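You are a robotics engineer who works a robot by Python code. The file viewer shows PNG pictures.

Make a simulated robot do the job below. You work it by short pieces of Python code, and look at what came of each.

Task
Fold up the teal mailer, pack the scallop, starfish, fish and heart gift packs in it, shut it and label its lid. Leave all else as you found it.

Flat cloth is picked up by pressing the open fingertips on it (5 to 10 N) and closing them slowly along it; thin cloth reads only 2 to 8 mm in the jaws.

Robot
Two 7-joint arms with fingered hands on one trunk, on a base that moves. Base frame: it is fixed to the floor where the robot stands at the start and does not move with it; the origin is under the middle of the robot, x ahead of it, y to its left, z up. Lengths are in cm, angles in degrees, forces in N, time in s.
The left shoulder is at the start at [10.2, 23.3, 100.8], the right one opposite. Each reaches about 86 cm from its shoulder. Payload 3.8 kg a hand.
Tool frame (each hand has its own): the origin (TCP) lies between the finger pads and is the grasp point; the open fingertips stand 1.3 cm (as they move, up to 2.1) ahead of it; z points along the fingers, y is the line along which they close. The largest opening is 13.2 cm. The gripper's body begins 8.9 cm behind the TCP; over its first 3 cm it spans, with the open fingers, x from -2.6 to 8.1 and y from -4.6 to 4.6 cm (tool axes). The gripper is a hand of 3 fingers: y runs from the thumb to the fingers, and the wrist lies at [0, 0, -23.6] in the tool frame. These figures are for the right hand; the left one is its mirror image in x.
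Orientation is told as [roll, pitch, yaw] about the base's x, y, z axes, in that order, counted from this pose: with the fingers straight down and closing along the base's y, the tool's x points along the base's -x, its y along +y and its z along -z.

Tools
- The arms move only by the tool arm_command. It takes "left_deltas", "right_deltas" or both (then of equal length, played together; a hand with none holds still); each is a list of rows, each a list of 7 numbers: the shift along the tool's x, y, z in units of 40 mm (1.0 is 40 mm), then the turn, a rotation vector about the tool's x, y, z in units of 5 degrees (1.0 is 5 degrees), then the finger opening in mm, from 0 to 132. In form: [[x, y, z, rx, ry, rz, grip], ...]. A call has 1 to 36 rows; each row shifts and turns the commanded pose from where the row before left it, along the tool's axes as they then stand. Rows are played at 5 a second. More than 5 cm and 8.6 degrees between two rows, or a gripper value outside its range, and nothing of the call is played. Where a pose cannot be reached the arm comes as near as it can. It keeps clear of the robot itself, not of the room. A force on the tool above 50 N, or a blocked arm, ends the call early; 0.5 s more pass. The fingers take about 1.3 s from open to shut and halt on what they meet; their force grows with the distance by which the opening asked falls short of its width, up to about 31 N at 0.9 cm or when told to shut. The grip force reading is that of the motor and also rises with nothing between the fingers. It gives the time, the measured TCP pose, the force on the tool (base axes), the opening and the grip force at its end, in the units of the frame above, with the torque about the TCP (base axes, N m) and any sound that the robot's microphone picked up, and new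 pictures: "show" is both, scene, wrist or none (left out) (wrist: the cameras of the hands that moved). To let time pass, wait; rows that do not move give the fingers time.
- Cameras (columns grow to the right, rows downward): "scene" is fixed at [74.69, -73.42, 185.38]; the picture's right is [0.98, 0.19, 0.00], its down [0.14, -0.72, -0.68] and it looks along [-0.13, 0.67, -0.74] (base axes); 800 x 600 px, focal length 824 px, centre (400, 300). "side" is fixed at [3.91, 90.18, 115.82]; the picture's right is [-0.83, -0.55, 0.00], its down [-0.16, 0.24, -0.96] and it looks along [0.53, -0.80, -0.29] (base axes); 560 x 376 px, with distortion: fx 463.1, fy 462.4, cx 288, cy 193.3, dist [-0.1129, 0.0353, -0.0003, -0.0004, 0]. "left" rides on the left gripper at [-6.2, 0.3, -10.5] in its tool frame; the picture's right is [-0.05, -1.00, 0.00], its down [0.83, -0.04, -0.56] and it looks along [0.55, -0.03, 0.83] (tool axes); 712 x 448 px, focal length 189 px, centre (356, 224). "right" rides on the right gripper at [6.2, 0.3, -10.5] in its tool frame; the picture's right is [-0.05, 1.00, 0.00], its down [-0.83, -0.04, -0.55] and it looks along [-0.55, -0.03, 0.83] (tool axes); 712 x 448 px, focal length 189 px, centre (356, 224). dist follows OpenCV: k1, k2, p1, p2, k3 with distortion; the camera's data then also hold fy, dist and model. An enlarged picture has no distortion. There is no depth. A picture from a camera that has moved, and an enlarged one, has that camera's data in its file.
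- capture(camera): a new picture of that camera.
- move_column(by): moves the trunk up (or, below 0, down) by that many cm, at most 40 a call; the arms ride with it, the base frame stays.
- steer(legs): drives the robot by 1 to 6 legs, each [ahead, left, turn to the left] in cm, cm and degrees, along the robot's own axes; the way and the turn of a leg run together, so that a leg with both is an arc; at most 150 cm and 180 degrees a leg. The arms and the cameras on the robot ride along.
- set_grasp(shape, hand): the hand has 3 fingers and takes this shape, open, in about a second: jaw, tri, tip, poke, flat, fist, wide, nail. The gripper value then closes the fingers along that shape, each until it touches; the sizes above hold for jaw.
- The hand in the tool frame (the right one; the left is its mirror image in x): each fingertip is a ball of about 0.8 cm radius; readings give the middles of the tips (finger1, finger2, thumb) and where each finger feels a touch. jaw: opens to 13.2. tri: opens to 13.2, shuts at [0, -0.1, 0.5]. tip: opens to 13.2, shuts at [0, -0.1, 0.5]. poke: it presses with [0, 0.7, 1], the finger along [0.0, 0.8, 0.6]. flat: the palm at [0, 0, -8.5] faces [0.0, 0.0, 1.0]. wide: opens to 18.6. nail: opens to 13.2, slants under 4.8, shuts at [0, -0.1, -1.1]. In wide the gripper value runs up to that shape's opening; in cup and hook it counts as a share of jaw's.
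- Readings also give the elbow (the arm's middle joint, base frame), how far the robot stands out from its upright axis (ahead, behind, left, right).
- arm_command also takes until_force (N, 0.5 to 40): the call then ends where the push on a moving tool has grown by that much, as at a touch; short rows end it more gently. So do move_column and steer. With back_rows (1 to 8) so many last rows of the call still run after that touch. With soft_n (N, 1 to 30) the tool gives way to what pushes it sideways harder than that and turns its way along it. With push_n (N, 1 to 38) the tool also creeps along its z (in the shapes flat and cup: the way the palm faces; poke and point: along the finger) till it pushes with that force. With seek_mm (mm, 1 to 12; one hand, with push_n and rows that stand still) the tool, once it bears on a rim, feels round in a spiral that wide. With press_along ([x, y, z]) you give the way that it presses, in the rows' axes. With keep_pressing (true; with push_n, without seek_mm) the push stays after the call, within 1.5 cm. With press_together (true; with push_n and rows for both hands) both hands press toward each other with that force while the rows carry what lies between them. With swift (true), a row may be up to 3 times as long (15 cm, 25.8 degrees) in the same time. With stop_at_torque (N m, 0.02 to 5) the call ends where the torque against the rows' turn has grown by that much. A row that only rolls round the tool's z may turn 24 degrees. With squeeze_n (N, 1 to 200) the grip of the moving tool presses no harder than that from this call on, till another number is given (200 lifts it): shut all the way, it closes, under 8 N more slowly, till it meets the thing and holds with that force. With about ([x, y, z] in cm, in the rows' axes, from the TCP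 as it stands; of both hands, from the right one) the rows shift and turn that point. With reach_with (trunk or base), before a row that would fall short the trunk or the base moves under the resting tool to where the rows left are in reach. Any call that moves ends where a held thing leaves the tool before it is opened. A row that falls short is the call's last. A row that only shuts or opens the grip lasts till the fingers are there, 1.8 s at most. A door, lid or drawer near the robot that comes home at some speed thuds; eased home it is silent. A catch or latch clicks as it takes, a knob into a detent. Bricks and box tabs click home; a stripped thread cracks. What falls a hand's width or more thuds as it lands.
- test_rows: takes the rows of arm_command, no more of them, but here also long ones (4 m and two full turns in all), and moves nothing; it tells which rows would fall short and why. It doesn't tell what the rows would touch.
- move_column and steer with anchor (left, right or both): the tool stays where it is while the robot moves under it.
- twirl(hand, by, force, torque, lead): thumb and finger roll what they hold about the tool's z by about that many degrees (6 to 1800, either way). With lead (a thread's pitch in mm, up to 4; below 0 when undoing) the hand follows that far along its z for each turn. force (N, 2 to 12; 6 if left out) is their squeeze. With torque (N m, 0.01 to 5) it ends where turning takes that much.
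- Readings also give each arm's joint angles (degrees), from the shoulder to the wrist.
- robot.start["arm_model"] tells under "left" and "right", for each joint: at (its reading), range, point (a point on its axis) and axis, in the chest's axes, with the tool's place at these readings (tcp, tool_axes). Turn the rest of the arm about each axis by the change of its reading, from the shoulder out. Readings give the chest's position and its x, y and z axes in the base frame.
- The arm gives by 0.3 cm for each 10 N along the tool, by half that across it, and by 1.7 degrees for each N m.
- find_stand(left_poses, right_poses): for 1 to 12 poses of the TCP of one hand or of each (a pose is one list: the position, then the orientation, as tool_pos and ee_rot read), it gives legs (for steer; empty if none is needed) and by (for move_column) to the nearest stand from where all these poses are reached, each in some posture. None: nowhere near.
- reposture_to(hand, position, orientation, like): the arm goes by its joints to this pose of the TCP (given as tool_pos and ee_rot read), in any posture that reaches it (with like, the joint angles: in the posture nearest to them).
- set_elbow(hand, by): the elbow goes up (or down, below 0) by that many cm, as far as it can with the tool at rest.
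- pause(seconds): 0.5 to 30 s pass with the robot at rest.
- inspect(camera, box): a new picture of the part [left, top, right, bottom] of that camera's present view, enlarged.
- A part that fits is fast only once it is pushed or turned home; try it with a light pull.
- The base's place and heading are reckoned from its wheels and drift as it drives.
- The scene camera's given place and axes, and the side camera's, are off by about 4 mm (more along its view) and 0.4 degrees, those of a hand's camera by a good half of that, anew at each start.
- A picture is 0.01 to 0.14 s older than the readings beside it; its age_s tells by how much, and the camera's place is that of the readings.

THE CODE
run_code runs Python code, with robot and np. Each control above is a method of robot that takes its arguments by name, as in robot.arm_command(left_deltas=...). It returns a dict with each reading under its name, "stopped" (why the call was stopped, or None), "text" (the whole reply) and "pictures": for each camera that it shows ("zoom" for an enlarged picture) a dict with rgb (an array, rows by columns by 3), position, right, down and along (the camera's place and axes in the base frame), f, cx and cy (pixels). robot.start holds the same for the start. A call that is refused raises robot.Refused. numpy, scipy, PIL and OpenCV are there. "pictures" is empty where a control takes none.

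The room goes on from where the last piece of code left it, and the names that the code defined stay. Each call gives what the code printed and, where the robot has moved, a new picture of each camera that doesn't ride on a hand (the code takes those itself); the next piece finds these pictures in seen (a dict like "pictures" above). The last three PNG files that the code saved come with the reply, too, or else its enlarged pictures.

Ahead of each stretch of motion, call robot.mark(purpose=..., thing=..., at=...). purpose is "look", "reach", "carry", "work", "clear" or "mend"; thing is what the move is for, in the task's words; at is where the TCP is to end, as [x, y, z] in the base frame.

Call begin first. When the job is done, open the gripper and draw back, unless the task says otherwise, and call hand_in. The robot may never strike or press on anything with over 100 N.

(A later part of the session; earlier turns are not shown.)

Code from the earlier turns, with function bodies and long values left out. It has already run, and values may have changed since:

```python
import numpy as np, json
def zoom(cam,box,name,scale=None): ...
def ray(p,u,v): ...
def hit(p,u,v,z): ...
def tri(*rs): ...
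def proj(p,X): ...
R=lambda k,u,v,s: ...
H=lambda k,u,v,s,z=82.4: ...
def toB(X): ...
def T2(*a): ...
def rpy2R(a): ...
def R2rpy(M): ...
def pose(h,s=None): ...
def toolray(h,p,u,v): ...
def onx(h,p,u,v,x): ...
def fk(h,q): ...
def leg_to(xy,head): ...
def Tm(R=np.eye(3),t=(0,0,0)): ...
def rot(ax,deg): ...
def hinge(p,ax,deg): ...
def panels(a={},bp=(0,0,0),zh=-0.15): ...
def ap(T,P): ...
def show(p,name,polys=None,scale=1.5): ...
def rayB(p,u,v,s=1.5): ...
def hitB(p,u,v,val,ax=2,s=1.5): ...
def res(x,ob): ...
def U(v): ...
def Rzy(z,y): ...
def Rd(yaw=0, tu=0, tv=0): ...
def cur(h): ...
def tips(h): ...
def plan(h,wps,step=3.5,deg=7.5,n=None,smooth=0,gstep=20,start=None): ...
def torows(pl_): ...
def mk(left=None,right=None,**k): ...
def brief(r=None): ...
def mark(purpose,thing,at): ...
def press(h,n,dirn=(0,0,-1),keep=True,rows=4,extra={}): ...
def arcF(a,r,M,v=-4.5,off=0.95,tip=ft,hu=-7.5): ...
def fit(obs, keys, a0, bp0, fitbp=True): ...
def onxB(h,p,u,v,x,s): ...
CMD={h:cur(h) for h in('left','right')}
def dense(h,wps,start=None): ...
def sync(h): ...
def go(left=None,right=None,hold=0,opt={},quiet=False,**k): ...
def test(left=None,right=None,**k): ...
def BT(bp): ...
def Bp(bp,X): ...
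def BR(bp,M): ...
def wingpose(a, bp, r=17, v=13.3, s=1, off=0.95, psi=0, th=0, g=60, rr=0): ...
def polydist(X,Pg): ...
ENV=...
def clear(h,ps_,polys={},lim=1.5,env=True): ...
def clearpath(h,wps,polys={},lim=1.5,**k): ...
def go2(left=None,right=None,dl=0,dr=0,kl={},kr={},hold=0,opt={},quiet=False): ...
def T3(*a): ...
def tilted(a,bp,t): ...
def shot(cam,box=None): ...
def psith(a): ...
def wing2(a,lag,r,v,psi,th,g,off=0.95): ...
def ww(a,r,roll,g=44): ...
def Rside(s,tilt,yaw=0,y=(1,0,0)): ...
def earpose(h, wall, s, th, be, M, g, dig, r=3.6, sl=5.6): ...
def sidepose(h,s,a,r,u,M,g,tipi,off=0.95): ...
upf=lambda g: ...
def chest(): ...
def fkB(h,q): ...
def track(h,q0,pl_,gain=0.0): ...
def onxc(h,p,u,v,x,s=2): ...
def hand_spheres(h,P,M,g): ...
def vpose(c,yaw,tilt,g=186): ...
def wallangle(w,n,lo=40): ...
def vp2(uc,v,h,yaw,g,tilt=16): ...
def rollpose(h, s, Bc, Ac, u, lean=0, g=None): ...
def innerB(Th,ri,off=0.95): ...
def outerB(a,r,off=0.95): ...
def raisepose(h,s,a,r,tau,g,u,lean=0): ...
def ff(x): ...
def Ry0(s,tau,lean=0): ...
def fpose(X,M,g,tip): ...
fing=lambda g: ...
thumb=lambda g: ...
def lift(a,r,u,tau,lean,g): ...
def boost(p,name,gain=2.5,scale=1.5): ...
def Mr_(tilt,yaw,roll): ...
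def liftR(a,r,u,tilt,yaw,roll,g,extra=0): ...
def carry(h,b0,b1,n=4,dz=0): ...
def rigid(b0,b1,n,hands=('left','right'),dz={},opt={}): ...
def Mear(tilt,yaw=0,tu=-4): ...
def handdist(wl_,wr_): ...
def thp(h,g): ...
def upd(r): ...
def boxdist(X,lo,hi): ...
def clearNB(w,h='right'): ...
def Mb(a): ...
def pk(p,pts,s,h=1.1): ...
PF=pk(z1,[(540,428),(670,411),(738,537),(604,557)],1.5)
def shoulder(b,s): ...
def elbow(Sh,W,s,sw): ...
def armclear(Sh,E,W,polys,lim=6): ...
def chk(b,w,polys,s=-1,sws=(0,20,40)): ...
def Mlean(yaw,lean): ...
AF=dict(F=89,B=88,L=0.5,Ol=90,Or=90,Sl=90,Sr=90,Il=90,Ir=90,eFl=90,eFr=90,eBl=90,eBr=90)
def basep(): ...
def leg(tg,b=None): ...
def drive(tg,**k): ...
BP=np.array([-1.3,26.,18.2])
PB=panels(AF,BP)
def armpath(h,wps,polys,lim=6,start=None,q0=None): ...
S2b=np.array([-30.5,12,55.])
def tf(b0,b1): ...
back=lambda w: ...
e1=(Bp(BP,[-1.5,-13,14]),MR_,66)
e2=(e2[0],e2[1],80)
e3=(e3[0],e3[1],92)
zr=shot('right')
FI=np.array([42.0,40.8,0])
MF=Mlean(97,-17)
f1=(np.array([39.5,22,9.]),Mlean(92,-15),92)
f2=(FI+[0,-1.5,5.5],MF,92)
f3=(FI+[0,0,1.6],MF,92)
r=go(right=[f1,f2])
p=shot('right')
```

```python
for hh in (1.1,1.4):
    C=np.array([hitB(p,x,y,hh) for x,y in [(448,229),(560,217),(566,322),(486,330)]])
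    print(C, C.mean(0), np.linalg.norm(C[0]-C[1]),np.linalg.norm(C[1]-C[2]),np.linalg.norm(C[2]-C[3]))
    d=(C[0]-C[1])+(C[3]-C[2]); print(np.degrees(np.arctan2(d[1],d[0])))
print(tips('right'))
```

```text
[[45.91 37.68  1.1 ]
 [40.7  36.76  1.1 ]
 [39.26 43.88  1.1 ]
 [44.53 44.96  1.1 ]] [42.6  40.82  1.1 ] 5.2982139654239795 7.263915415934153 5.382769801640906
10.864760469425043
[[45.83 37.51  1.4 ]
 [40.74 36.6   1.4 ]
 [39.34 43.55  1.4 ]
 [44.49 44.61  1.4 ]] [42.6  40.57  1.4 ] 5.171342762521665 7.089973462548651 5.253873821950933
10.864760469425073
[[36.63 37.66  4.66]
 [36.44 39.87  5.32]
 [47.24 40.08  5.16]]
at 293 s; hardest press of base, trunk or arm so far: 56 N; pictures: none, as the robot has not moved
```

```python
for ln in (-9,-11,-13,-15,-17):
    w=(np.array([42.4,40.4,1.5]),Mlean(99,ln),88)
    print(ln,end=' '); t=test(right=[w])
    armpath('right',[w],PB)
```

```text
-9 1 rows: ['every row is in reach']
right arm {'card': (1.1, 19, '2/2'), 'wall': (3.2, 27, '2/2'), 'T': (3.8, 8, '2/2'), 'Dr': (3.6, 8, '2/2'), 'L': (5.0, 8, '2/2')} | last q [  92.   63.  -69.   45.   98.  -78. -134.] elbow [24. 14. 28.] min elbow h 28 qmin [  91.   63.  -69.   45.   98.  -78. -134.] qmax [  92.   69.  -67.   52.  100.  -76. -131.]
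-11 1 rows: ['every row is in reach']
right arm {'card': (1.9, 19, '2/2'), 'wall': (3.1, 27, '2/2'), 'T': (4.4, 8, '2/2'), 'Dr': (3.7, 8, '2/2'), 'L': (5.5, 8, '2/2')} | last q [  91.   65.  -68.   47.   99.  -76. -134.] elbow [24. 13. 28.] min elbow h 28 qmin [  90.   65.  -68.   47.   99.  -76. -134.] qmax [  91.   69.  -67.   53.  101.  -75. -131.]
-13 1 rows: ['every row is in reach']
right arm {'card': (2.6, 20, '2/2'), 'wall': (3.0, 27, '2/2'), 'Dr': (3.9, 8, '2/2'), 'L': (5.9, 8, '2/2'), 'T': (5.0, 8, '2/2')} | last q [  90.   66.  -67.   48.  100.  -75. -134.] elbow [25. 12. 27.] min elbow h 27 qmin [  90.   66.  -67.   48.  100.  -75. -134.] qmax [  90.   70.  -66.   54.  102.  -74. -131.]
-15 1 rows: ['every row is in reach']
right arm {'card': (3.2, 20, '2/2'), 'wall': (2.8, 27, '2/2'), 'Dr': (4.0, 8, '2/2'), 'T': (5.5, 8, '2/2')} | last q [  89.   67.  -66.   50.  102.  -73. -134.] elbow [25. 11. 27.] min elbow h 27 qmin [  89.   67.  -66.   50.  102.  -73. -134.] qmax [  89.   71.  -66.   54.  102.  -73. -131.]
-17 1 rows: ['every row is in reach']
right arm {'card': (3.8, 20, '2/2'), 'wall': (2.7, 27, '2/2'), 'Dr': (4.1, 8, '2/2'), 'T': (6.0, 8, '2/2')} | last q [  87.   68.  -65.   51.  103.  -71. -135.] elbow [25. 10. 27.] min elbow h 27 qmin [  87.   68.  -65.   51.  103.  -73. -135.] qmax [  88.   71.  -65.   55.  103.  -71. -132.]
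at 293 s; hardest press of base, trunk or arm so far: 56 N; pictures: scene, side
```

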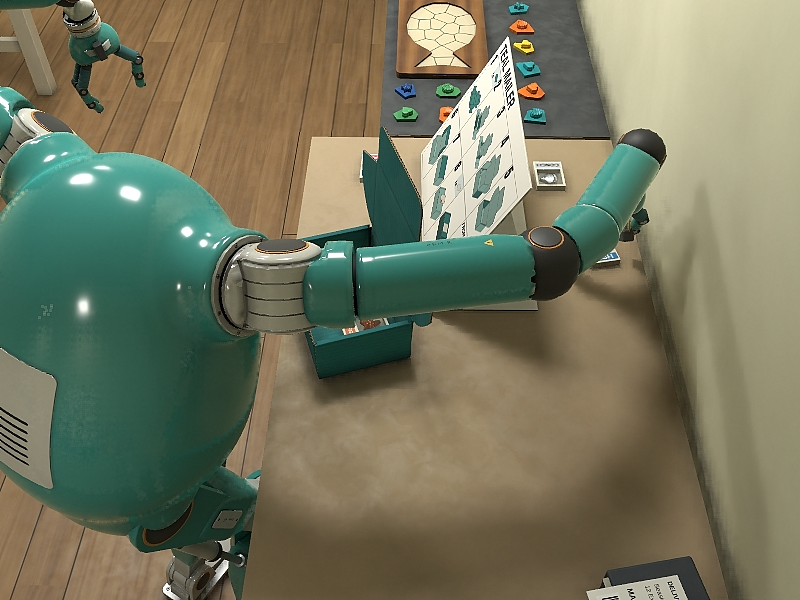

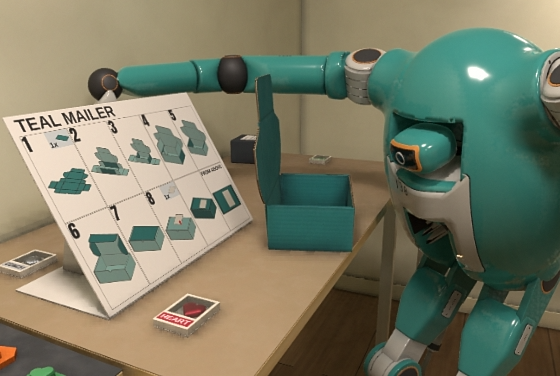

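```python
MF=Mlean(99.5,-15)
f3=(np.array([42.5,40.5,1.45]),MF,84)
mark('reach','fish gift pack',f3[0])
r=go(right=[f3],step=1.5,opt=dict(until_force=4))
print(cur('right'),tips('right'))
if r['stopped'] is None:
    r=go(right=[(f3[0],MF,40)],hold=1,opt=dict(squeeze_n=10))
    print(tips('right'))
p=shot('right'); show(p,'r.png')
```

```text
>> stopped: stopped in row 3 (right hand): the force on the tool changed by as much as was asked; the commanded pose now lies on the row's line, as far along as the tool got
right 3 rows; off by [-0.31 -0.17  0.22] 0.2 deg
stopped: stopped in row 3 (right hand): the force on the tool changed by as much as was asked; the commanded pose now lies on the row's line, as far along as the tool got
   right_touch: [[1.6, 5.2, 1.34], -, -]
   right joints allow a turn about the tool's z of: [310.0, -30.0]
   hardest press of base, trunk or arm so far: 56 N
   stops so far: 1
   stopped in row 3 (right hand): the force on the tool changed by as much as was asked; the commanded pose now lies on the row's line, as far along as the tool got
left [-47.18  71.36  12.92] z [ 0.1   0.14 -0.98] y [-0.81 -0.56 -0.16] F [ 0.16 -0.23 -0.4 ] T [0.03 0.06 0.01] open 7.5 gf 0.0 q [ 71 125 -58 117 -70  64  -4] elb [-69.79  47.18  43.36]
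right [42.19 40.33  1.67] z [-0.04  0.26 -0.97] y [-0.99 -0.16  0.  ] F [0.84 0.14 0.2 ] T [ 0.02  0.04 -0.01] open 8.29 gf 0.1 q [  88   68  -65   51  101  -74 -134] elb [24.85 10.82 27.07]
(array([42.19, 40.33,  1.67]), array([[ 0.16, -0.99, -0.04],
       [-0.95, -0.16,  0.26],
       [-0.26,  0.  , -0.97]])) [[37.42 38.48  0.88]
 [37.08 40.71  1.49]
 [47.18 41.22  1.28]]
at 296 s; hardest press of base, trunk or arm so far: 56 N; pictures: scene, side, r.png
```

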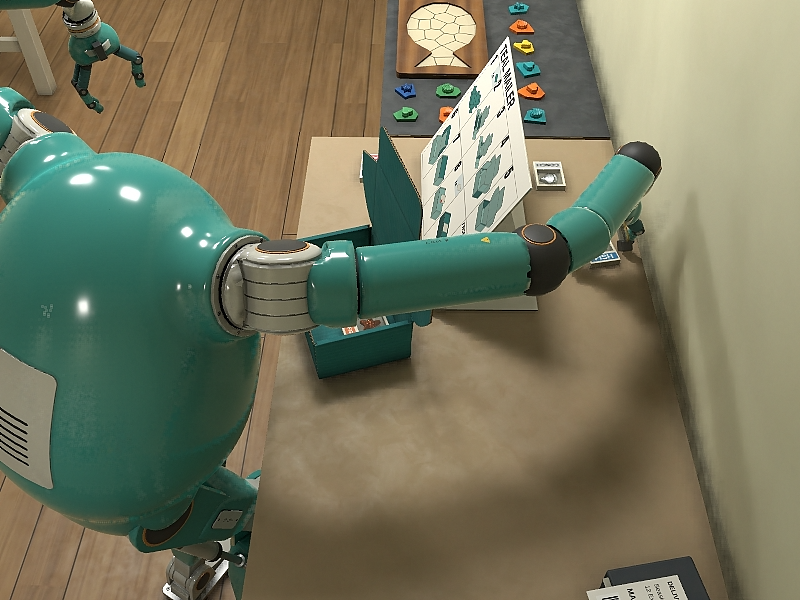

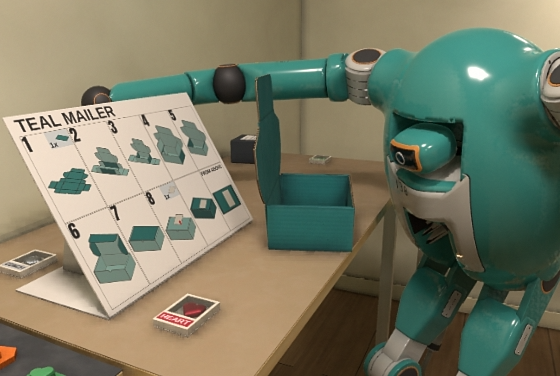

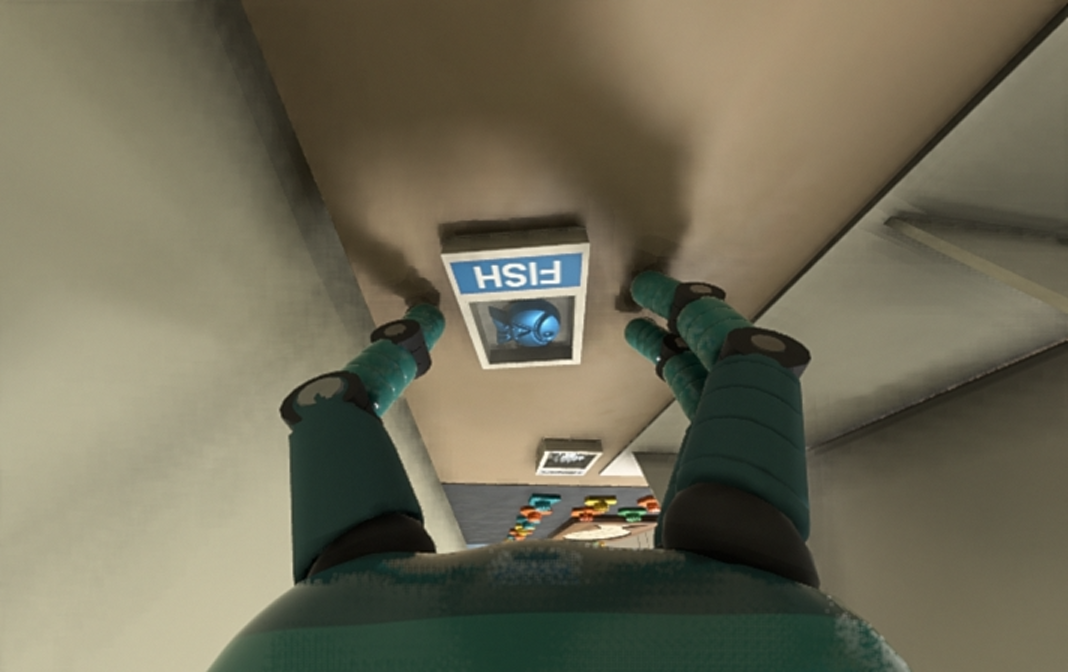

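```python
print(CMD['right'])
P0=CMD['right'][0]+np.array([0.1,0.1,0.05])
mark('reach','fish gift pack',P0)
r=go(right=[(P0,MF,40)],hold=1,opt=dict(squeeze_n=10))
print(tips('right'))
p=shot('right'); show(p,'r.png')
```

```text
(array([42.19, 40.33,  1.67]), array([[ 0.16, -0.99, -0.04],
       [-0.95, -0.16,  0.26],
       [-0.26,  0.  , -0.97]]))
right 4 rows; off by [ 0.02 -0.01  0.04] 0.2 deg
stopped: None
   right_touch: [[1.11, 2.75, 0.6], [-1.1, 2.67, 0.95], [0.06, -2.82, 0.6]]
   right joints allow a turn about the tool's z of: [310.0, -30.0]
   hardest press of base, trunk or arm so far: 56 N
   stops so far: 1
left [-47.19  71.36  12.94] z [ 0.1   0.14 -0.98] y [-0.81 -0.56 -0.16] F [0.31 0.55 0.3 ] T [-0.01  0.01  0.  ] open 7.5 gf 0.0 q [ 71 125 -58 117 -70  64  -4] elb [-69.79  47.18  43.36]
right [42.31 40.42  1.76] z [-0.04  0.26 -0.97] y [-0.99 -0.16  0.  ] F [0.09 0.49 0.8 ] T [-0.02  0.01  0.02] open 4.95 gf 9.4 q [  88   67  -65   50  101  -74 -134] elb [24.59 11.11 27.18]
[[39.26 38.87  0.96]
 [39.04 41.2   1.53]
 [45.66 41.06  1.33]]
at 297 s; hardest press of base, trunk or arm so far: 56 N; pictures: scene, side, r.png
```

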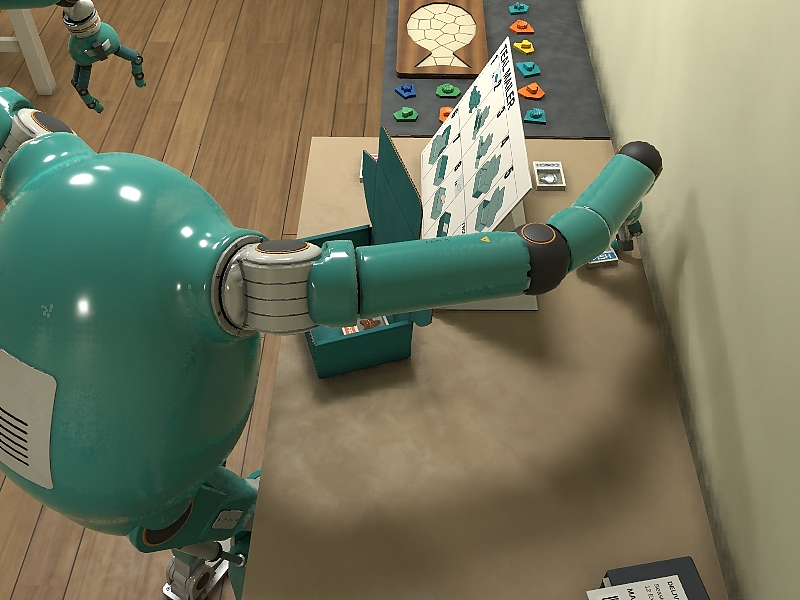

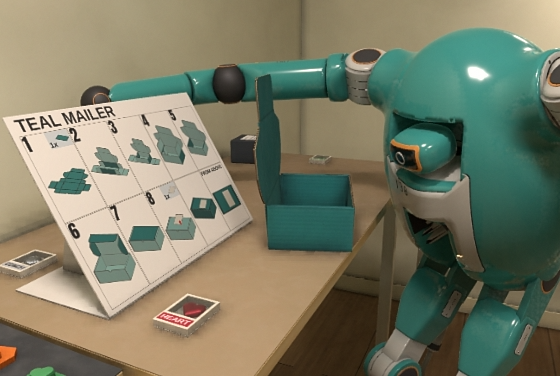

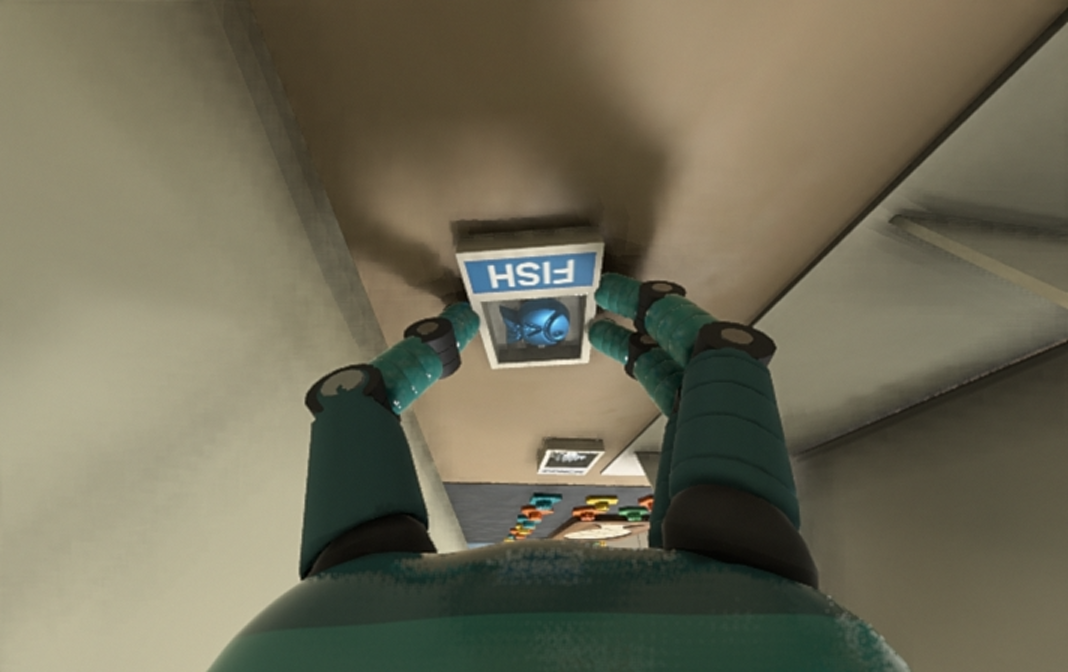

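```python
w=[(np.array([42.2,39.8,5.0]),MF,40),(np.array([39.5,22,9]),Mlean(90,-15),40),(np.array([31,10,13.]),Mlean(75,-15),40)]
test(right=w); armpath('right',w,PB)
mark('carry','fish gift pack',w[0][0])
r=go(right=w[:1],step=1.2)
p=shot('right'); show(p,'r.png')
```

```text
7 rows: ['every row is in reach']
right arm {'card': (4.2, 20, '1/10'), 'wall': (3.0, 27, '1/10'), 'Dr': (5.3, 8, '1/10')} | last q [  73.  137.  -71.  118.  124.  -53. -115.] elbow [ 11. -17.  46.] min elbow h 29 qmin [  72.   71.  -71.   54.  101.  -76. -132.] qmax [  90.  137.  -62.  118.  124.  -53. -115.]
right 3 rows; off by [0.16 0.02 0.03] 0.4 deg
stopped: None
   right_touch: [[1.1, 2.77, 0.49], [-1.15, 2.81, 1.29], [0.18, -2.75, 0.49]]
   right joints allow a turn about the tool's z of: [310.0, -40.0]
   hardest press of base, trunk or arm so far: 56 N
   stops so far: 1
left [-47.19  71.36  12.93] z [ 0.1   0.14 -0.98] y [-0.81 -0.56 -0.16] F [0.47 0.32 0.4 ] T [-0.01  0.   -0.01] open 7.5 gf 0.0 q [ 71 125 -58 117 -70  64  -4] elb [-69.79  47.18  43.36]
right [42.36 39.82  5.03] z [-0.04  0.26 -0.97] y [-0.99 -0.17  0.  ] F [ 0.36 -0.78 -0.6 ] T [-0.03 -0.01  0.02] open 4.67 gf 10.2 q [  90   70  -64   53  101  -77 -133] elb [25.11 10.32 28.88]
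at 298 s; hardest press of base, trunk or arm so far: 56 N; pictures: scene, side, r.png
```

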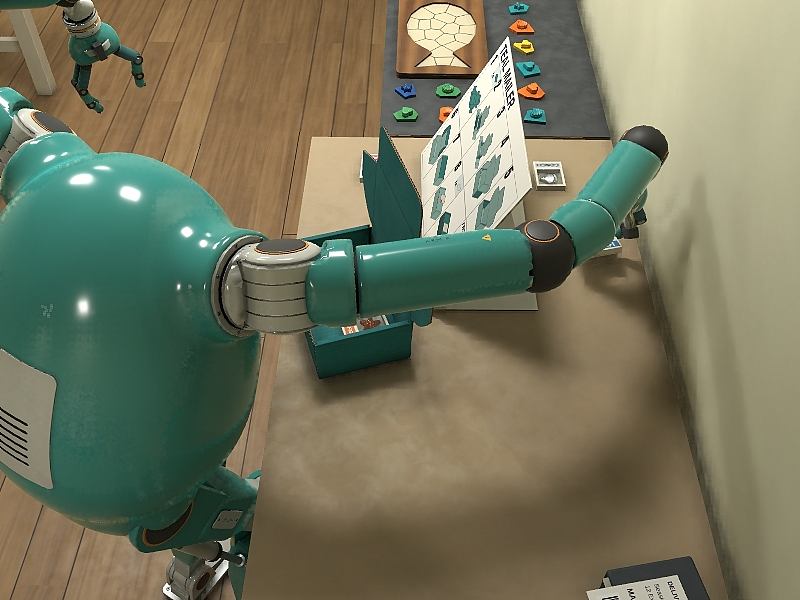

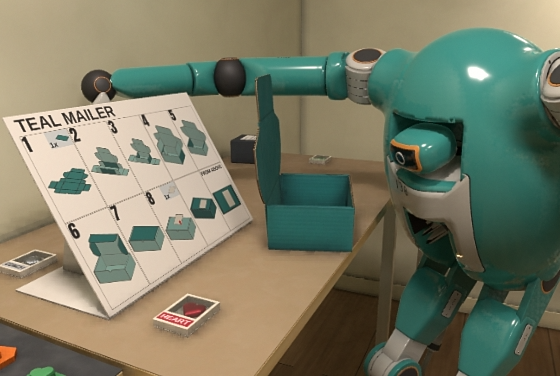

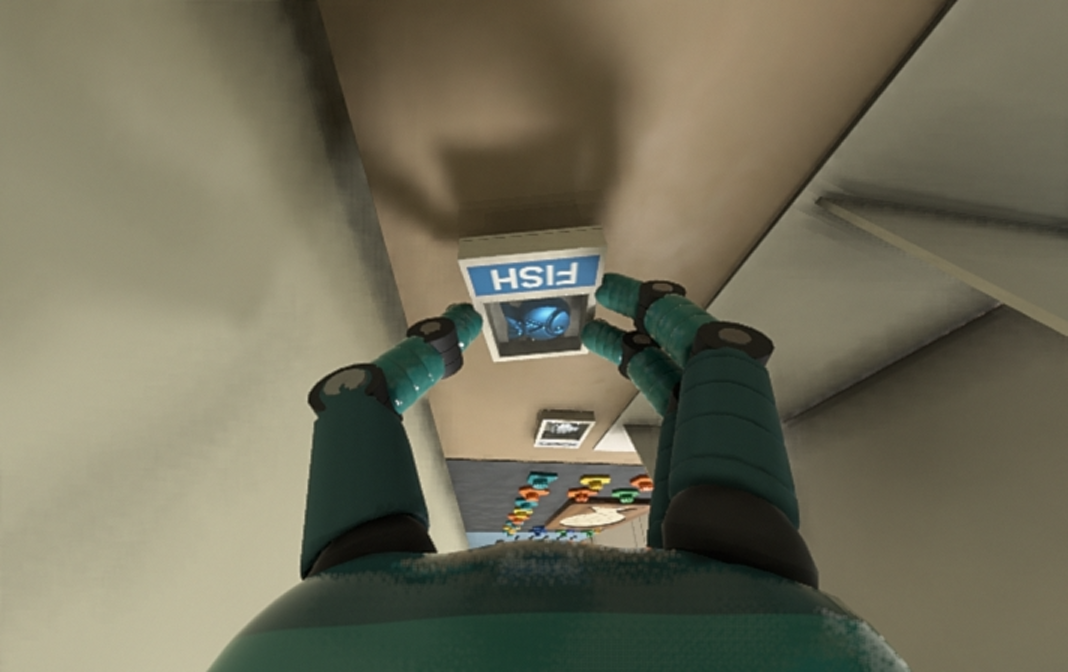

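```python
mark('carry','fish gift pack',w[-1][0])
r=go(right=w[1:],step=2.5)
p=shot('right'); show(p,'r.png')
print(r['right_fingertips'])
```

```text
right 14 rows; off by [ 0.28  0.02 -0.17] 0.3 deg
stopped: None
   right_touch: [[1.19, 2.66, 0.54], [-1.15, 2.83, 1.31], [0.12, -2.72, 0.63]]
   right joints allow a turn about the tool's z of: [310.0, -60.0]
   hardest press of base, trunk or arm so far: 56 N
   stops so far: 1
left [-47.2   71.36  12.92] z [ 0.1   0.14 -0.98] y [-0.81 -0.56 -0.16] F [0.23 0.16 0.1 ] T [-0.01  0.02 -0.01] open 7.5 gf 0.0 q [ 71 125 -58 117 -70  64  -4] elb [-69.79  47.18  43.36]
right [31.28 10.02 12.83] z [ 0.07  0.26 -0.96] y [-0.97  0.26 -0.  ] F [-0.04  0.31 -0.4 ] T [-0.01  0.01 -0.02] open 4.67 gf 9.7 q [  73  137  -72  118  124  -53 -115] elb [ 10.99 -16.97  45.92]
[[1.17, 3.26, 0.46], [-1.18, 2.85, 0.49], [-0.06, -3.27, 0.39]]
at 301 s; hardest press of base, trunk or arm so far: 56 N; pictures: scene, side, r.png
```

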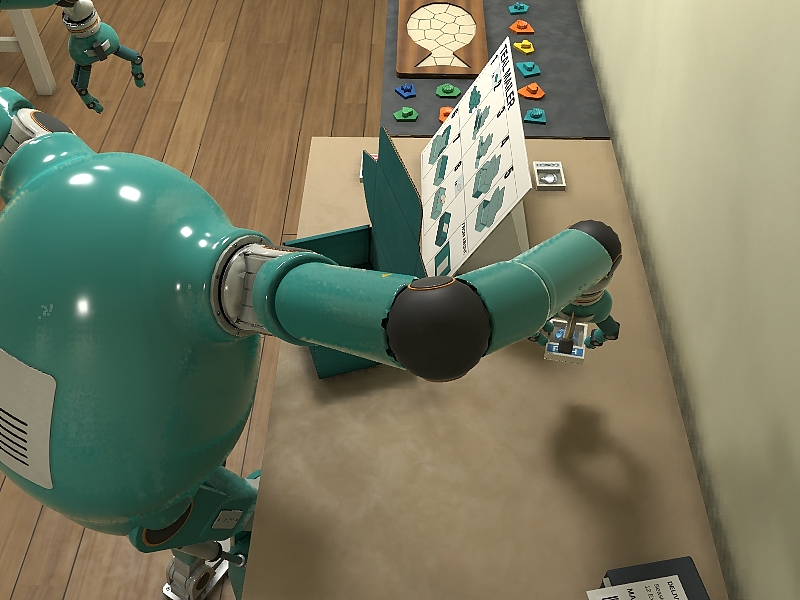

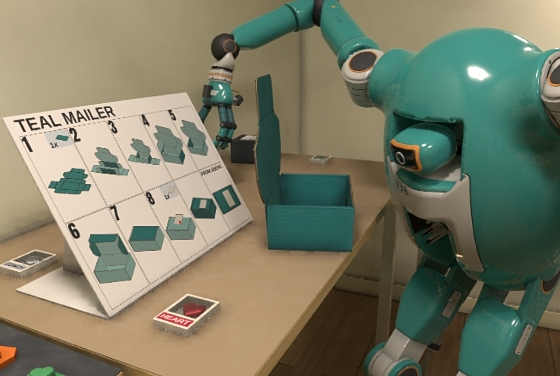

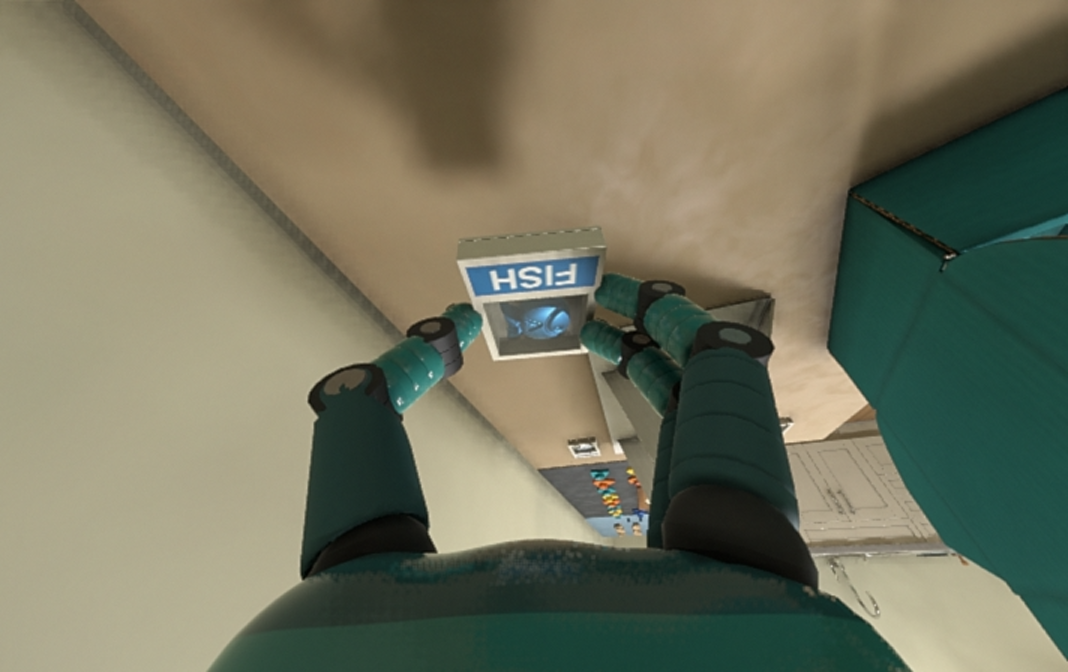

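```python
b0=basep(); b1=np.array([-44,8,26.])
def moved(P,b0,b1):
    a=np.radians(b1[2]-b0[2]); R=np.array([[np.cos(a),-np.sin(a)],[np.sin(a),np.cos(a)]])
    return np.r_[R@(P[:2]-b0[:2])+b1[:2],P[2]]
Pe=moved(cur('right')[0],b0,b1); print(Pe, moved(cur('left')[0],b0,b1))
mark('carry','fish gift pack',Pe)
r=drive(tuple(b1))
print(basep(), r['text'] if r else '')
p=shot('right'); show(p,'r.png')
for k,v in panels(AF,(0,0,0)).items(): print(k, np.round(np.array(v),2).tolist())
```

```text
[  8.97 -23.65  12.83] [-30.07  67.99  12.92]
leg [-13.2, 5.8, -28.9] -> [-44.7    7.97  25.61]
stopped: None
   right_touch: [[1.13, 2.67, 0.51], [-1.25, 2.9, 1.25], [0.03, -2.7, 0.59]]
   hardest press of base, trunk or arm so far: 56 N
   stops so far: 1
left [-30.2   68.03  12.94] z [ 0.16  0.08 -0.98] y [-0.98 -0.09 -0.16] F [-0.58 -0.4  -0.6 ] T [-0.01 -0.02 -0.02] open 7.5 gf 0.1 q [ 71 125 -58 117 -70  64  -4] elb [-61.55  57.87  43.24]
right [  8.93 -23.69  12.89] z [ 0.18  0.19 -0.97] y [-0.72  0.69  0.  ] F [-0.22 -0.06 -1.  ] T [-0.05 -0.   -0.03] open 4.65 gf 10.2 q [  73  137  -71  118  124  -53 -115] elb [-22.33 -37.5   45.83]
[-44.7    7.97  25.61] time: 303.3
left_tool_pos: [12.38, 50.84, 95.08]
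left_ee_rot: [-9.4, -3.5, 106.8]
left_ft_force: [-0.5, -0.5, -0.6]
left_wrist_torque: [-0.01, -0.02, -0.02]
left_opening: 7.5
left_finger_force: 0.1
left_shape: jaw
left_fingertips: [[-1.2, 4.57, 0.53], [1.26, 4.57, 0.47], [0.02, -4.73, 0.37]]
left_joint angles: [71.1, 125.1, -57.8, 117.1, -69.8, 64.5, -4.3]
left_elbow: [-16.51, 34.99, 125.38]
right_tool_pos: [67.99, -31.94, 95.03]
right_ee_rot: [0.1, -15.2, 57.1]
right_ft_force: [-0.2, -0.1, -1.0]
right_wrist_torque: [-0.05, -0.01, -0.03]
right_opening: 4.65
right_finger_force: 10.2
right_shape: jaw
right_fingertips: [[1.18, 3.29, 0.47], [-1.18, 2.85, 0.49], [-0.06, -3.27, 0.39]]
right_touch: [[1.13, 2.67, 0.51], [-1.25, 2.9, 1.25], [0.03, -2.7, 0.59]]
right_joint angles: [73.2, 137.0, -71.4, 117.7, 123.6, -53.3, -115.1]
right_elbow: [39.86, -51.36, 127.97]
trunk travel left (down, up): [-40.9, 7.2]
robot x, y, heading: [9.38, -10.88, 36.4]
stands out: [45.4, 28.0, 60.0, 59.5]
chest position: [12.38, -9.06, 111.15]
chest axes: [[0.7425, 0.5491, -0.3837], [-0.5946, 0.804, 0.0001], [0.3086, 0.2281, 0.9234]]
hardest press of base, trunk or arm so far: 56 N
stops so far: 1
base [[-7.5, -11.6, 0.0], [7.5, -11.6, 0.0], [7.5, 11.6, 0.0], [-7.5, 11.6, 0.0]]
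F [[-7.35, -11.3, -0.14], [-7.63, -11.3, 7.85], [-7.63, -1.1, 7.85], [-7.59, 0.0, 6.8], [-7.63, 1.1, 7.85], [-7.63, 11.3, 7.85], [-7.35, 11.3, -0.14]]
B [[7.35, -11.3, -0.14], [7.85, -11.3, 7.99], [7.85, 11.3, 7.99], [7.35, 11.3, -0.14]]
L [[7.85, -10.5, 8.04], [8.61, -10.5, 22.52], [8.61, 10.5, 22.52], [7.85, 10.5, 8.04]]
T [[8.61, -10.03, 22.52], [8.9, -10.03, 28.12], [8.97, -9.5, 29.31], [8.99, -8.3, 29.86], [8.99, 8.3, 29.86], [8.97, 9.5, 29.31], [8.9, 10.03, 28.12], [8.61, 10.03, 22.52]]
eFl [[-7.51, 11.15, 0.1], [-0.91, 11.15, 0.33], [-0.53, 11.15, 0.74], [-0.72, 11.15, 6.36], [-3.19, 11.15, 7.54], [-7.77, 11.15, 7.65]]
eBl [[7.52, 11.15, 0.1], [0.93, 11.15, 0.5], [0.55, 11.15, 0.93], [0.9, 11.15, 6.54], [3.39, 11.15, 7.65], [7.98, 11.15, 7.64]]
Ol [[-7.55, 11.45, -0.15], [-7.55, 11.45, 8.05], [7.55, 11.45, 8.05], [7.55, 11.45, -0.15]]
Il [[-7.12, 11.12, 8.05], [-6.87, 11.12, 0.13], [-5.3, 11.12, 0.13], [-5.1, 11.12, -0.19], [-2.7, 11.12, -0.19], [-2.5, 11.12, 0.13], [2.5, 11.12, 0.13], [2.7, 11.12, -0.19], [5.1, 11.12, -0.19], [5.3, 11.12, 0.13], [6.87, 11.12, 0.13], [7.12, 11.12, 8.05]]
Dl [[7.86, 10.5, 8.19], [7.87, 11.65, 8.43], [7.92, 13.5, 9.42], [8.02, 15.5, 11.34], [8.18, 17.7, 14.33], [8.44, 17.7, 19.21], [8.57, 10.5, 21.74]]
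slotl1 [[2.38, 11.22, 0.0], [5.49, 11.22, 0.0], [5.49, 10.74, 0.0], [2.38, 10.74, 0.0]]
slotl-1 [[-2.38, 11.22, 0.0], [-5.49, 11.22, 0.0], [-5.49, 10.74, 0.0], [-2.38, 10.74, 0.0]]
eFr [[-7.51, -11.15, 0.1], [-0.91, -11.15, 0.33], [-0.53, -11.15, 0.74], [-0.72, -11.15, 6.36], [-3.19, -11.15, 7.54], [-7.77, -11.15, 7.65]]
eBr [[7.52, -11.15, 0.1], [0.93, -11.15, 0.5], [0.55, -11.15, 0.93], [0.9, -11.15, 6.54], [3.39, -11.15, 7.65], [7.98, -11.15, 7.64]]
Or [[-7.55, -11.45, -0.15], [-7.55, -11.45, 8.05], [7.55, -11.45, 8.05], [7.55, -11.45, -0.15]]
Ir [[-7.12, -11.12, 8.05], [-6.87, -11.12, 0.13], [-5.3, -11.12, 0.13], [-5.1, -11.12, -0.19], [-2.7, -11.12, -0.19], [-2.5, -11.12, 0.13], [2.5, -11.12, 0.13], [2.7, -11.12, -0.19], [5.1, -11.12, -0.19], [5.3, -11.12, 0.13], [6.87, -11.12, 0.13], [7.12, -11.12, 8.05]]
Dr [[7.86, -10.5, 8.19], [7.87, -11.65, 8.43], [7.92, -13.5, 9.42], [8.02, -15.5, 11.34], [8.18, -17.7, 14.33], [8.44, -17.7, 19.21], [8.57, -10.5, 21.74]]
slotr1 [[2.38, -11.22, 0.0], [5.49, -11.22, 0.0], [5.49, -10.74, 0.0], [2.38, -10.74, 0.0]]
slotr-1 [[-2.38, -11.22, 0.0], [-5.49, -11.22, 0.0], [-5.49, -10.74, 0.0], [-2.38, -10.74, 0.0]]
at 303 s; hardest press of base, trunk or arm so far: 56 N; pictures: scene, side, r.png
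```

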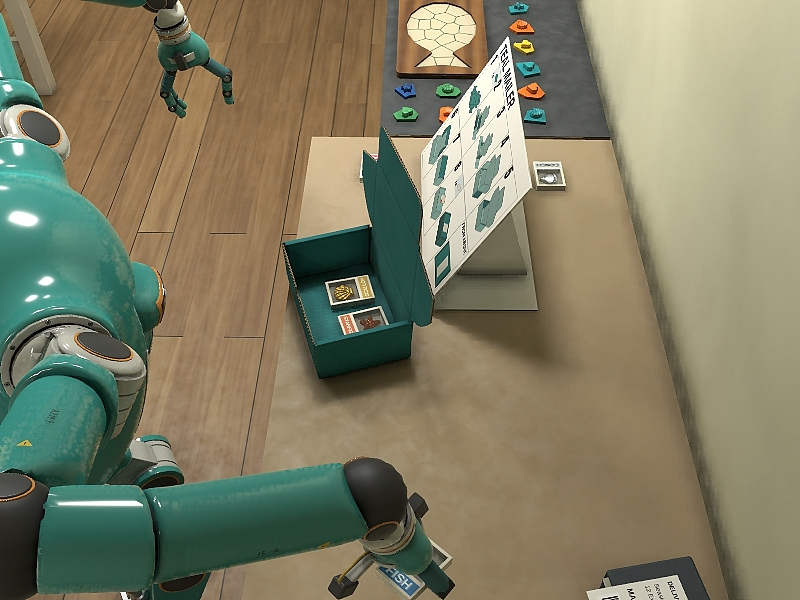

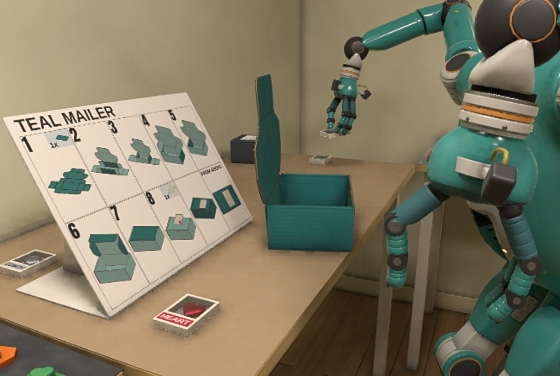

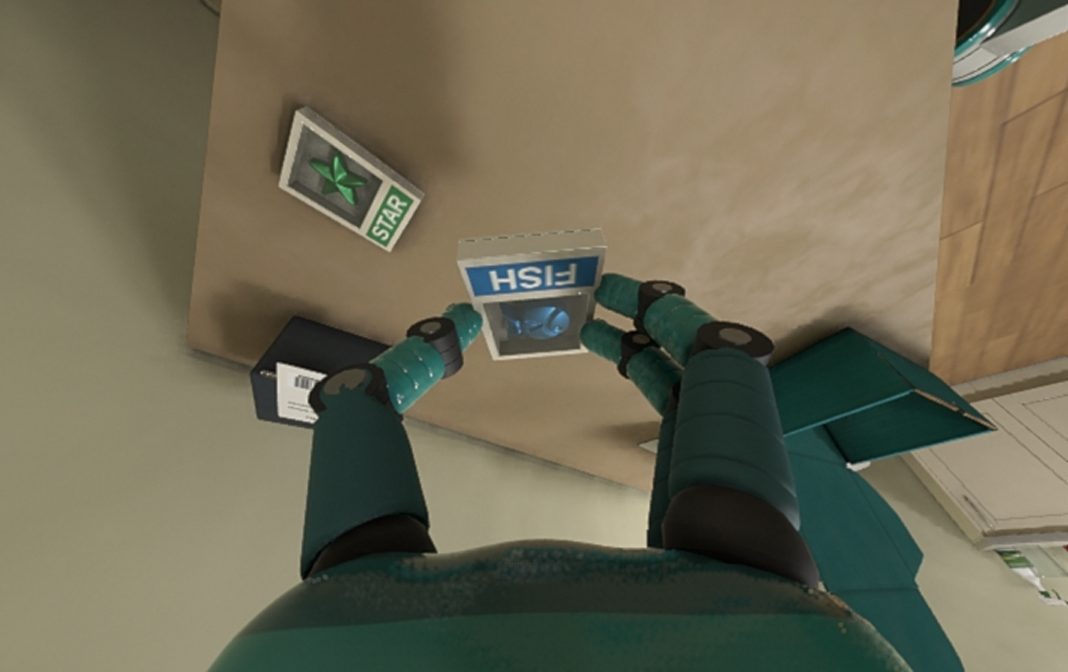

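```python
import cv2
from scipy.optimize import least_squares
from scipy.spatial.transform import Rotation as Ro
px=np.array([(458,261),(605,247),(591,352),(495,359)])/1.5
# camera in tool frame (right)
Rc=np.array([[-0.05,1.0,0.0],[-0.83,-0.04,-0.55],[-0.55,-0.03,0.83]]); Rc/=np.linalg.norm(Rc,axis=1)[:,None]; pc=np.array([6.2,0.3,-10.5])
obj=np.array([(3.6,-2.62,0),(3.6,2.62,0),(-3.6,2.62,0),(-3.6,-2.62,0)])
def res(x):
    X=Ro.from_rotvec(x[:3]).apply(obj)+x[3:]
    c=(X-pc)@Rc.T
    return (c[:,:2]/c[:,2:]*189+[356,224]-px).ravel()
s=least_squares(res,[0,0,0,0,0,0.3]); print(np.degrees(s.x[:3]),s.x[3:],s.fun)
for ln in (-12,-15,-18,-21):
    Mh=BR(BP,Mlean(0,ln)); print(ln,'pack normal',BR((0,0,-BP[2]),Mh)@Ro.from_rotvec(s.x[:3]).apply([0,0,-1]))
    w=[(Bp(BP,(-1.5,-14,14.5)),Mh,40),(Bp(BP,(1.6,-4.2,12.5)),Mh,40),(Bp(BP,(1.8,-4.2,3.0)),Mh,40)]
    clearpath('right',w,PB,lim=2.5)
```

```text
[ 0.7  22.54 -2.43] [-0.22  0.16  0.81] [-0.34 -0.11  0.29 -0.03 -1.01  0.11  1.08  0.1 ]
-12 pack normal [0.18 0.02 0.98]
right {'eBr': (0.7, 'thp', '38/38'), 'Or': (0.8, 'thp', '38/38'), 'Ir': (0.5, 'thp', '38/38'), 'eFr': (1.4, 'thp', '38/38'), 'table': (1.8, 'f1tip', '38/38'), 'base': (1.3, 'f1tip', '38/38')}
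-15 pack normal [0.13 0.02 0.99]
right {'Ir': (0.5, 'thp', '38/38'), 'eBr': (0.7, 'thp', '38/38'), 'Or': (0.8, 'thp', '38/38'), 'eFr': (1.2, 'thp', '38/38'), 'table': (1.7, 'f1tip', '38/38'), 'base': (1.3, 'f1tip', '38/38'), 'F': (2.2, 'cam', '38/38')}
-18 pack normal [0.08 0.02 1.  ]
right {'Ir': (0.5, 'thp', '38/38'), 'eBr': (0.7, 'thp', '38/38'), 'Or': (0.8, 'thp', '38/38'), 'eFr': (1.1, 'thp', '38/38'), 'table': (1.7, 'f1tip', '38/38'), 'base': (1.2, 'f1tip', '38/38'), 'F': (1.7, 'cam', '38/38')}
-21 pack normal [0.03 0.02 1.  ]
right {'Ir': (0.5, 'thp', '38/38'), 'eBr': (0.8, 'thp', '38/38'), 'Or': (0.8, 'thp', '38/38'), 'eFr': (0.9, 'thp', '38/38'), 'table': (1.6, 'f1tip', '38/38'), 'base': (1.2, 'f1tip', '38/38'), 'F': (1.3, 'cam', '38/38')}
at 303 s; hardest press of base, trunk or arm so far: 56 N; pictures: none, as the robot has not moved
```

```python
Mh=BR(BP,Mlean(0,-17))
w=[(Bp(BP,(-1.5,-16,14.5)),Mh,40),(Bp(BP,(1.0,-4.2,12.0)),Mh,40)]
test(right=w); armpath('right',w,PB); clearpath('right',w,PB,lim=3)
mark('carry','fish gift pack',w[-1][0])
r=go(right=w,step=3.5)
p=shot('right'); show(p,'r.png',PB)
```

```text
8 rows: ['every row is in reach']
right arm {} | last q [  95.   43.  -51.  117.   71. -110.    3.] elbow [ 5. -6. 25.] min elbow h 25 qmin [  60.   43.  -65.  117.   71. -111. -102.] qmax [ 95. 137. -23. 138. 120. -51.   3.]
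right {}
right 14 rows; off by [ 0.03  0.04 -0.09] 0.4 deg
stopped: None
   right_touch: [[1.04, 2.72, 0.34], [-1.15, 2.84, 1.3], [0.13, -2.71, 0.71]]
   right joints allow a turn about the tool's z of: [170.0, -180.0]
   hardest press of base, trunk or arm so far: 56 N
   stops so far: 1
left [-30.24  67.93  12.92] z [ 0.16  0.08 -0.98] y [-0.98 -0.09 -0.16] F [-0.24  0.35  0.4 ] T [-0.01  0.   -0.02] open 7.5 gf 0.2 q [ 71 125 -58 117 -70  64  -4] elb [-61.51  57.94  43.25]
right [ 0.99 22.36 11.91] z [ 0.28  0.09 -0.96] y [-0.32  0.95 -0.01] F [-0.19 -0.47 -0.5 ] T [ 0.01 -0.01  0.  ] open 4.74 gf 9.8 q [ 102   48  -62  116   76 -101    5] elb [ 5.15 -7.31 30.15]
at 307 s; hardest press of base, trunk or arm so far: 56 N; pictures: scene, side, r.png
```

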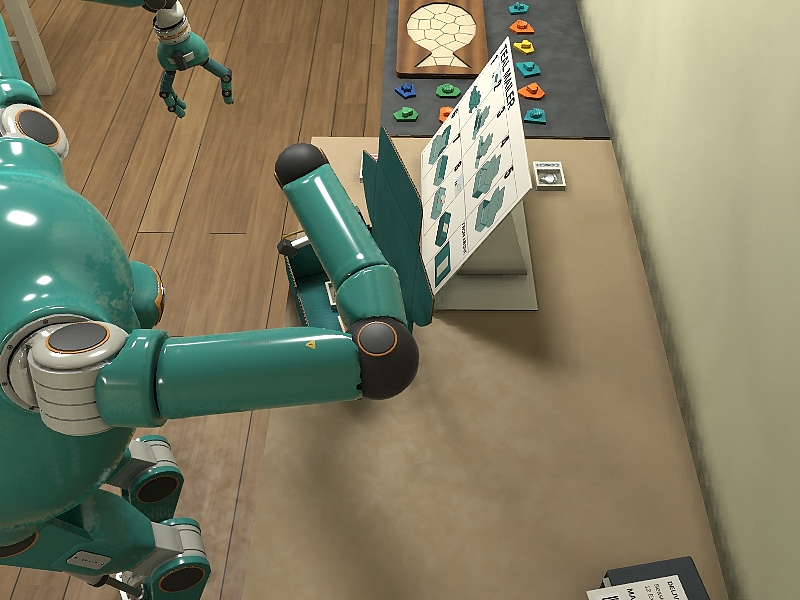

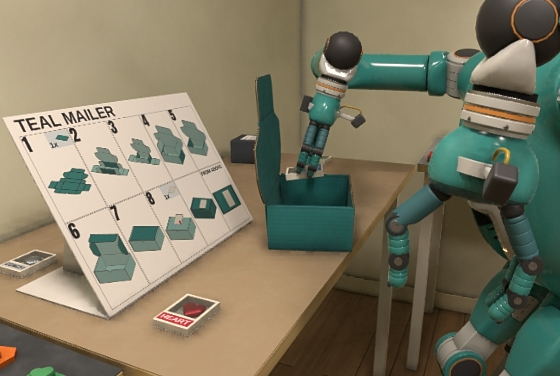

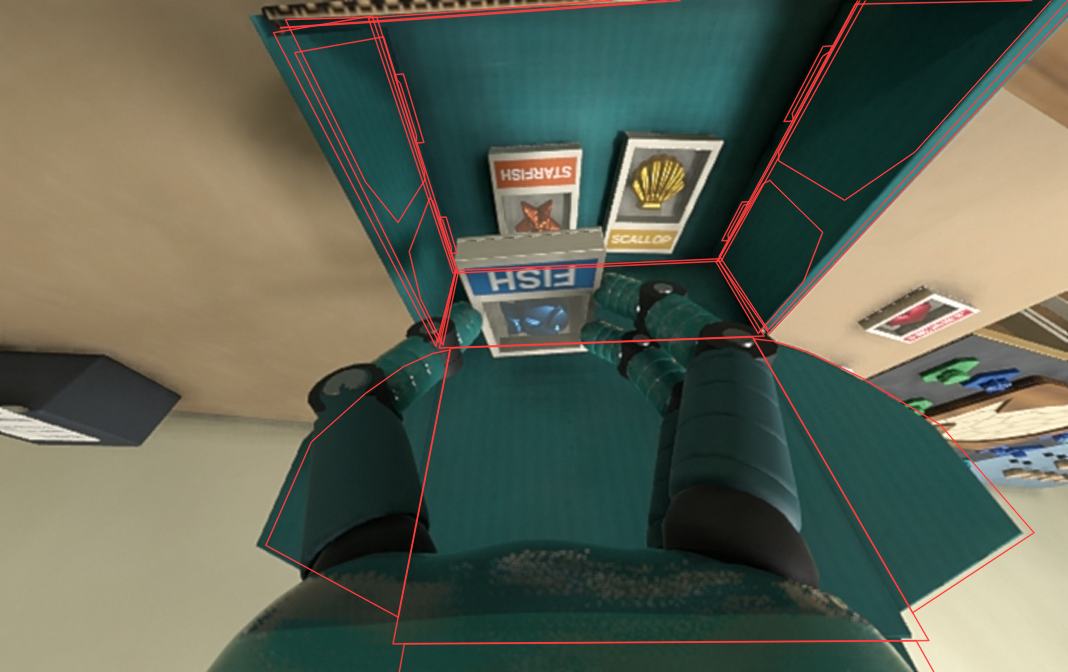

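```python
def toB(P,bp=None):
    bp=BP if bp is None else bp
    a=np.radians(bp[2]); R=np.array([[np.cos(a),np.sin(a)],[-np.sin(a),np.cos(a)]])
    return np.r_[R@(np.array(P[:2])-bp[:2]),P[2]]
for xy in [(489,154),(581,150),(626,138),(722,139),(672,252),(603,252)]: print(toB(hitB(p,*xy,1.4)))
w=[(Bp(BP,(1.5,-4.4,5.0)),Mh,40)]
w2=[(Bp(BP,(1.5,-4.4,2.6)),Mh,40)]
test(right=w+w2); armpath('right',w+w2,PB)
mark('carry','fish gift pack',w2[-1][0])
r=go(right=w,step=2.0)
r=go(right=w2,step=0.5,opt=dict(until_force=2.5))
print(toB(cur('right')[0]))
p=shot('right'); show(p,'r.png')
```

```text
[-2.01 -6.67  1.4 ]
[-1.95 -1.3   1.4 ]
[-2.42  1.2   1.4 ]
[-2.1   6.69  1.4 ]
[5.35 6.3  1.4 ]
[5.06 0.96 1.4 ]
2 rows: ['every row is in reach']
right arm {} | last q [ 94.  47. -69. 116.  65. -94.   5.] elbow [ 5. -8. 25.] min elbow h 25 qmin [ 94.  47. -69. 116.  65. -98.   5.] qmax [ 99.  48. -64. 117.  73. -94.   6.]
right 4 rows; off by [-0.02 -0.03 -0.08] 0.1 deg
stopped: None
   right_touch: [[1.16, 2.62, 0.38], [-1.22, 2.8, 1.23], [0.12, -2.73, 0.67]]
   right joints allow a turn about the tool's z of: [170.0, -180.0]
   hardest press of base, trunk or arm so far: 56 N
   stops so far: 1
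left [-30.24  67.93  12.93] z [ 0.16  0.08 -0.98] y [-0.98 -0.09 -0.16] F [-1.11 -0.5   0.1 ] T [ 0.02 -0.    0.01] open 7.5 gf 0.1 q [ 71 125 -58 117 -70  64  -4] elb [-61.51  57.94  43.25]
right [ 1.48 22.26  4.92] z [ 0.28  0.09 -0.96] y [-0.31  0.95 -0.  ] F [-0.88 -0.34 -0.4 ] T [-0.02  0.   -0.01] open 4.74 gf 10.1 q [ 96  47 -66 117  68 -96   5] elb [ 4.68 -8.26 25.99]
>> stopped: stopped in row 5 (right hand): the force on the tool changed by as much as was asked; the commanded pose now lies on the row's line, as far along as the tool got
right 5 rows; off by [-0.29 -0.05  1.11] 0.2 deg
stopped: stopped in row 5 (right hand): the force on the tool changed by as much as was asked; the commanded pose now lies on the row's line, as far along as the tool got
   right_touch: [[1.13, 2.7, 0.33], [-1.08, 2.75, 1.4], [0.08, -2.79, 0.74]]
   right joints allow a turn about the tool's z of: [180.0, -180.0]
   hardest press of base, trunk or arm so far: 56 N
   stops so far: 1
   stopped in row 5 (right hand): the force on the tool changed by as much as was asked; the commanded pose now lies on the row's line, as far along as the tool got
left [-30.25  67.93  12.93] z [ 0.16  0.08 -0.98] y [-0.98 -0.09 -0.16] F [-0.85  0.36  0.3 ] T [ 0.02 -0.02 -0.04] open 7.5 gf 0.1 q [ 71 125 -58 117 -70  64  -4] elb [-61.66  57.95  43.33]
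right [ 1.21 22.24  3.71] z [ 0.28  0.09 -0.96] y [-0.32  0.95 -0.  ] F [0.22 0.06 1.4 ] T [ 0.02 -0.04 -0.04] open 4.79 gf 10.0 q [ 96  47 -68 117  66 -94   6] elb [ 4.89 -8.16 25.57]
[ 1.21 -4.36  3.71]
at 309 s; hardest press of base, trunk or arm so far: 56 N; pictures: scene, side, r.png
```

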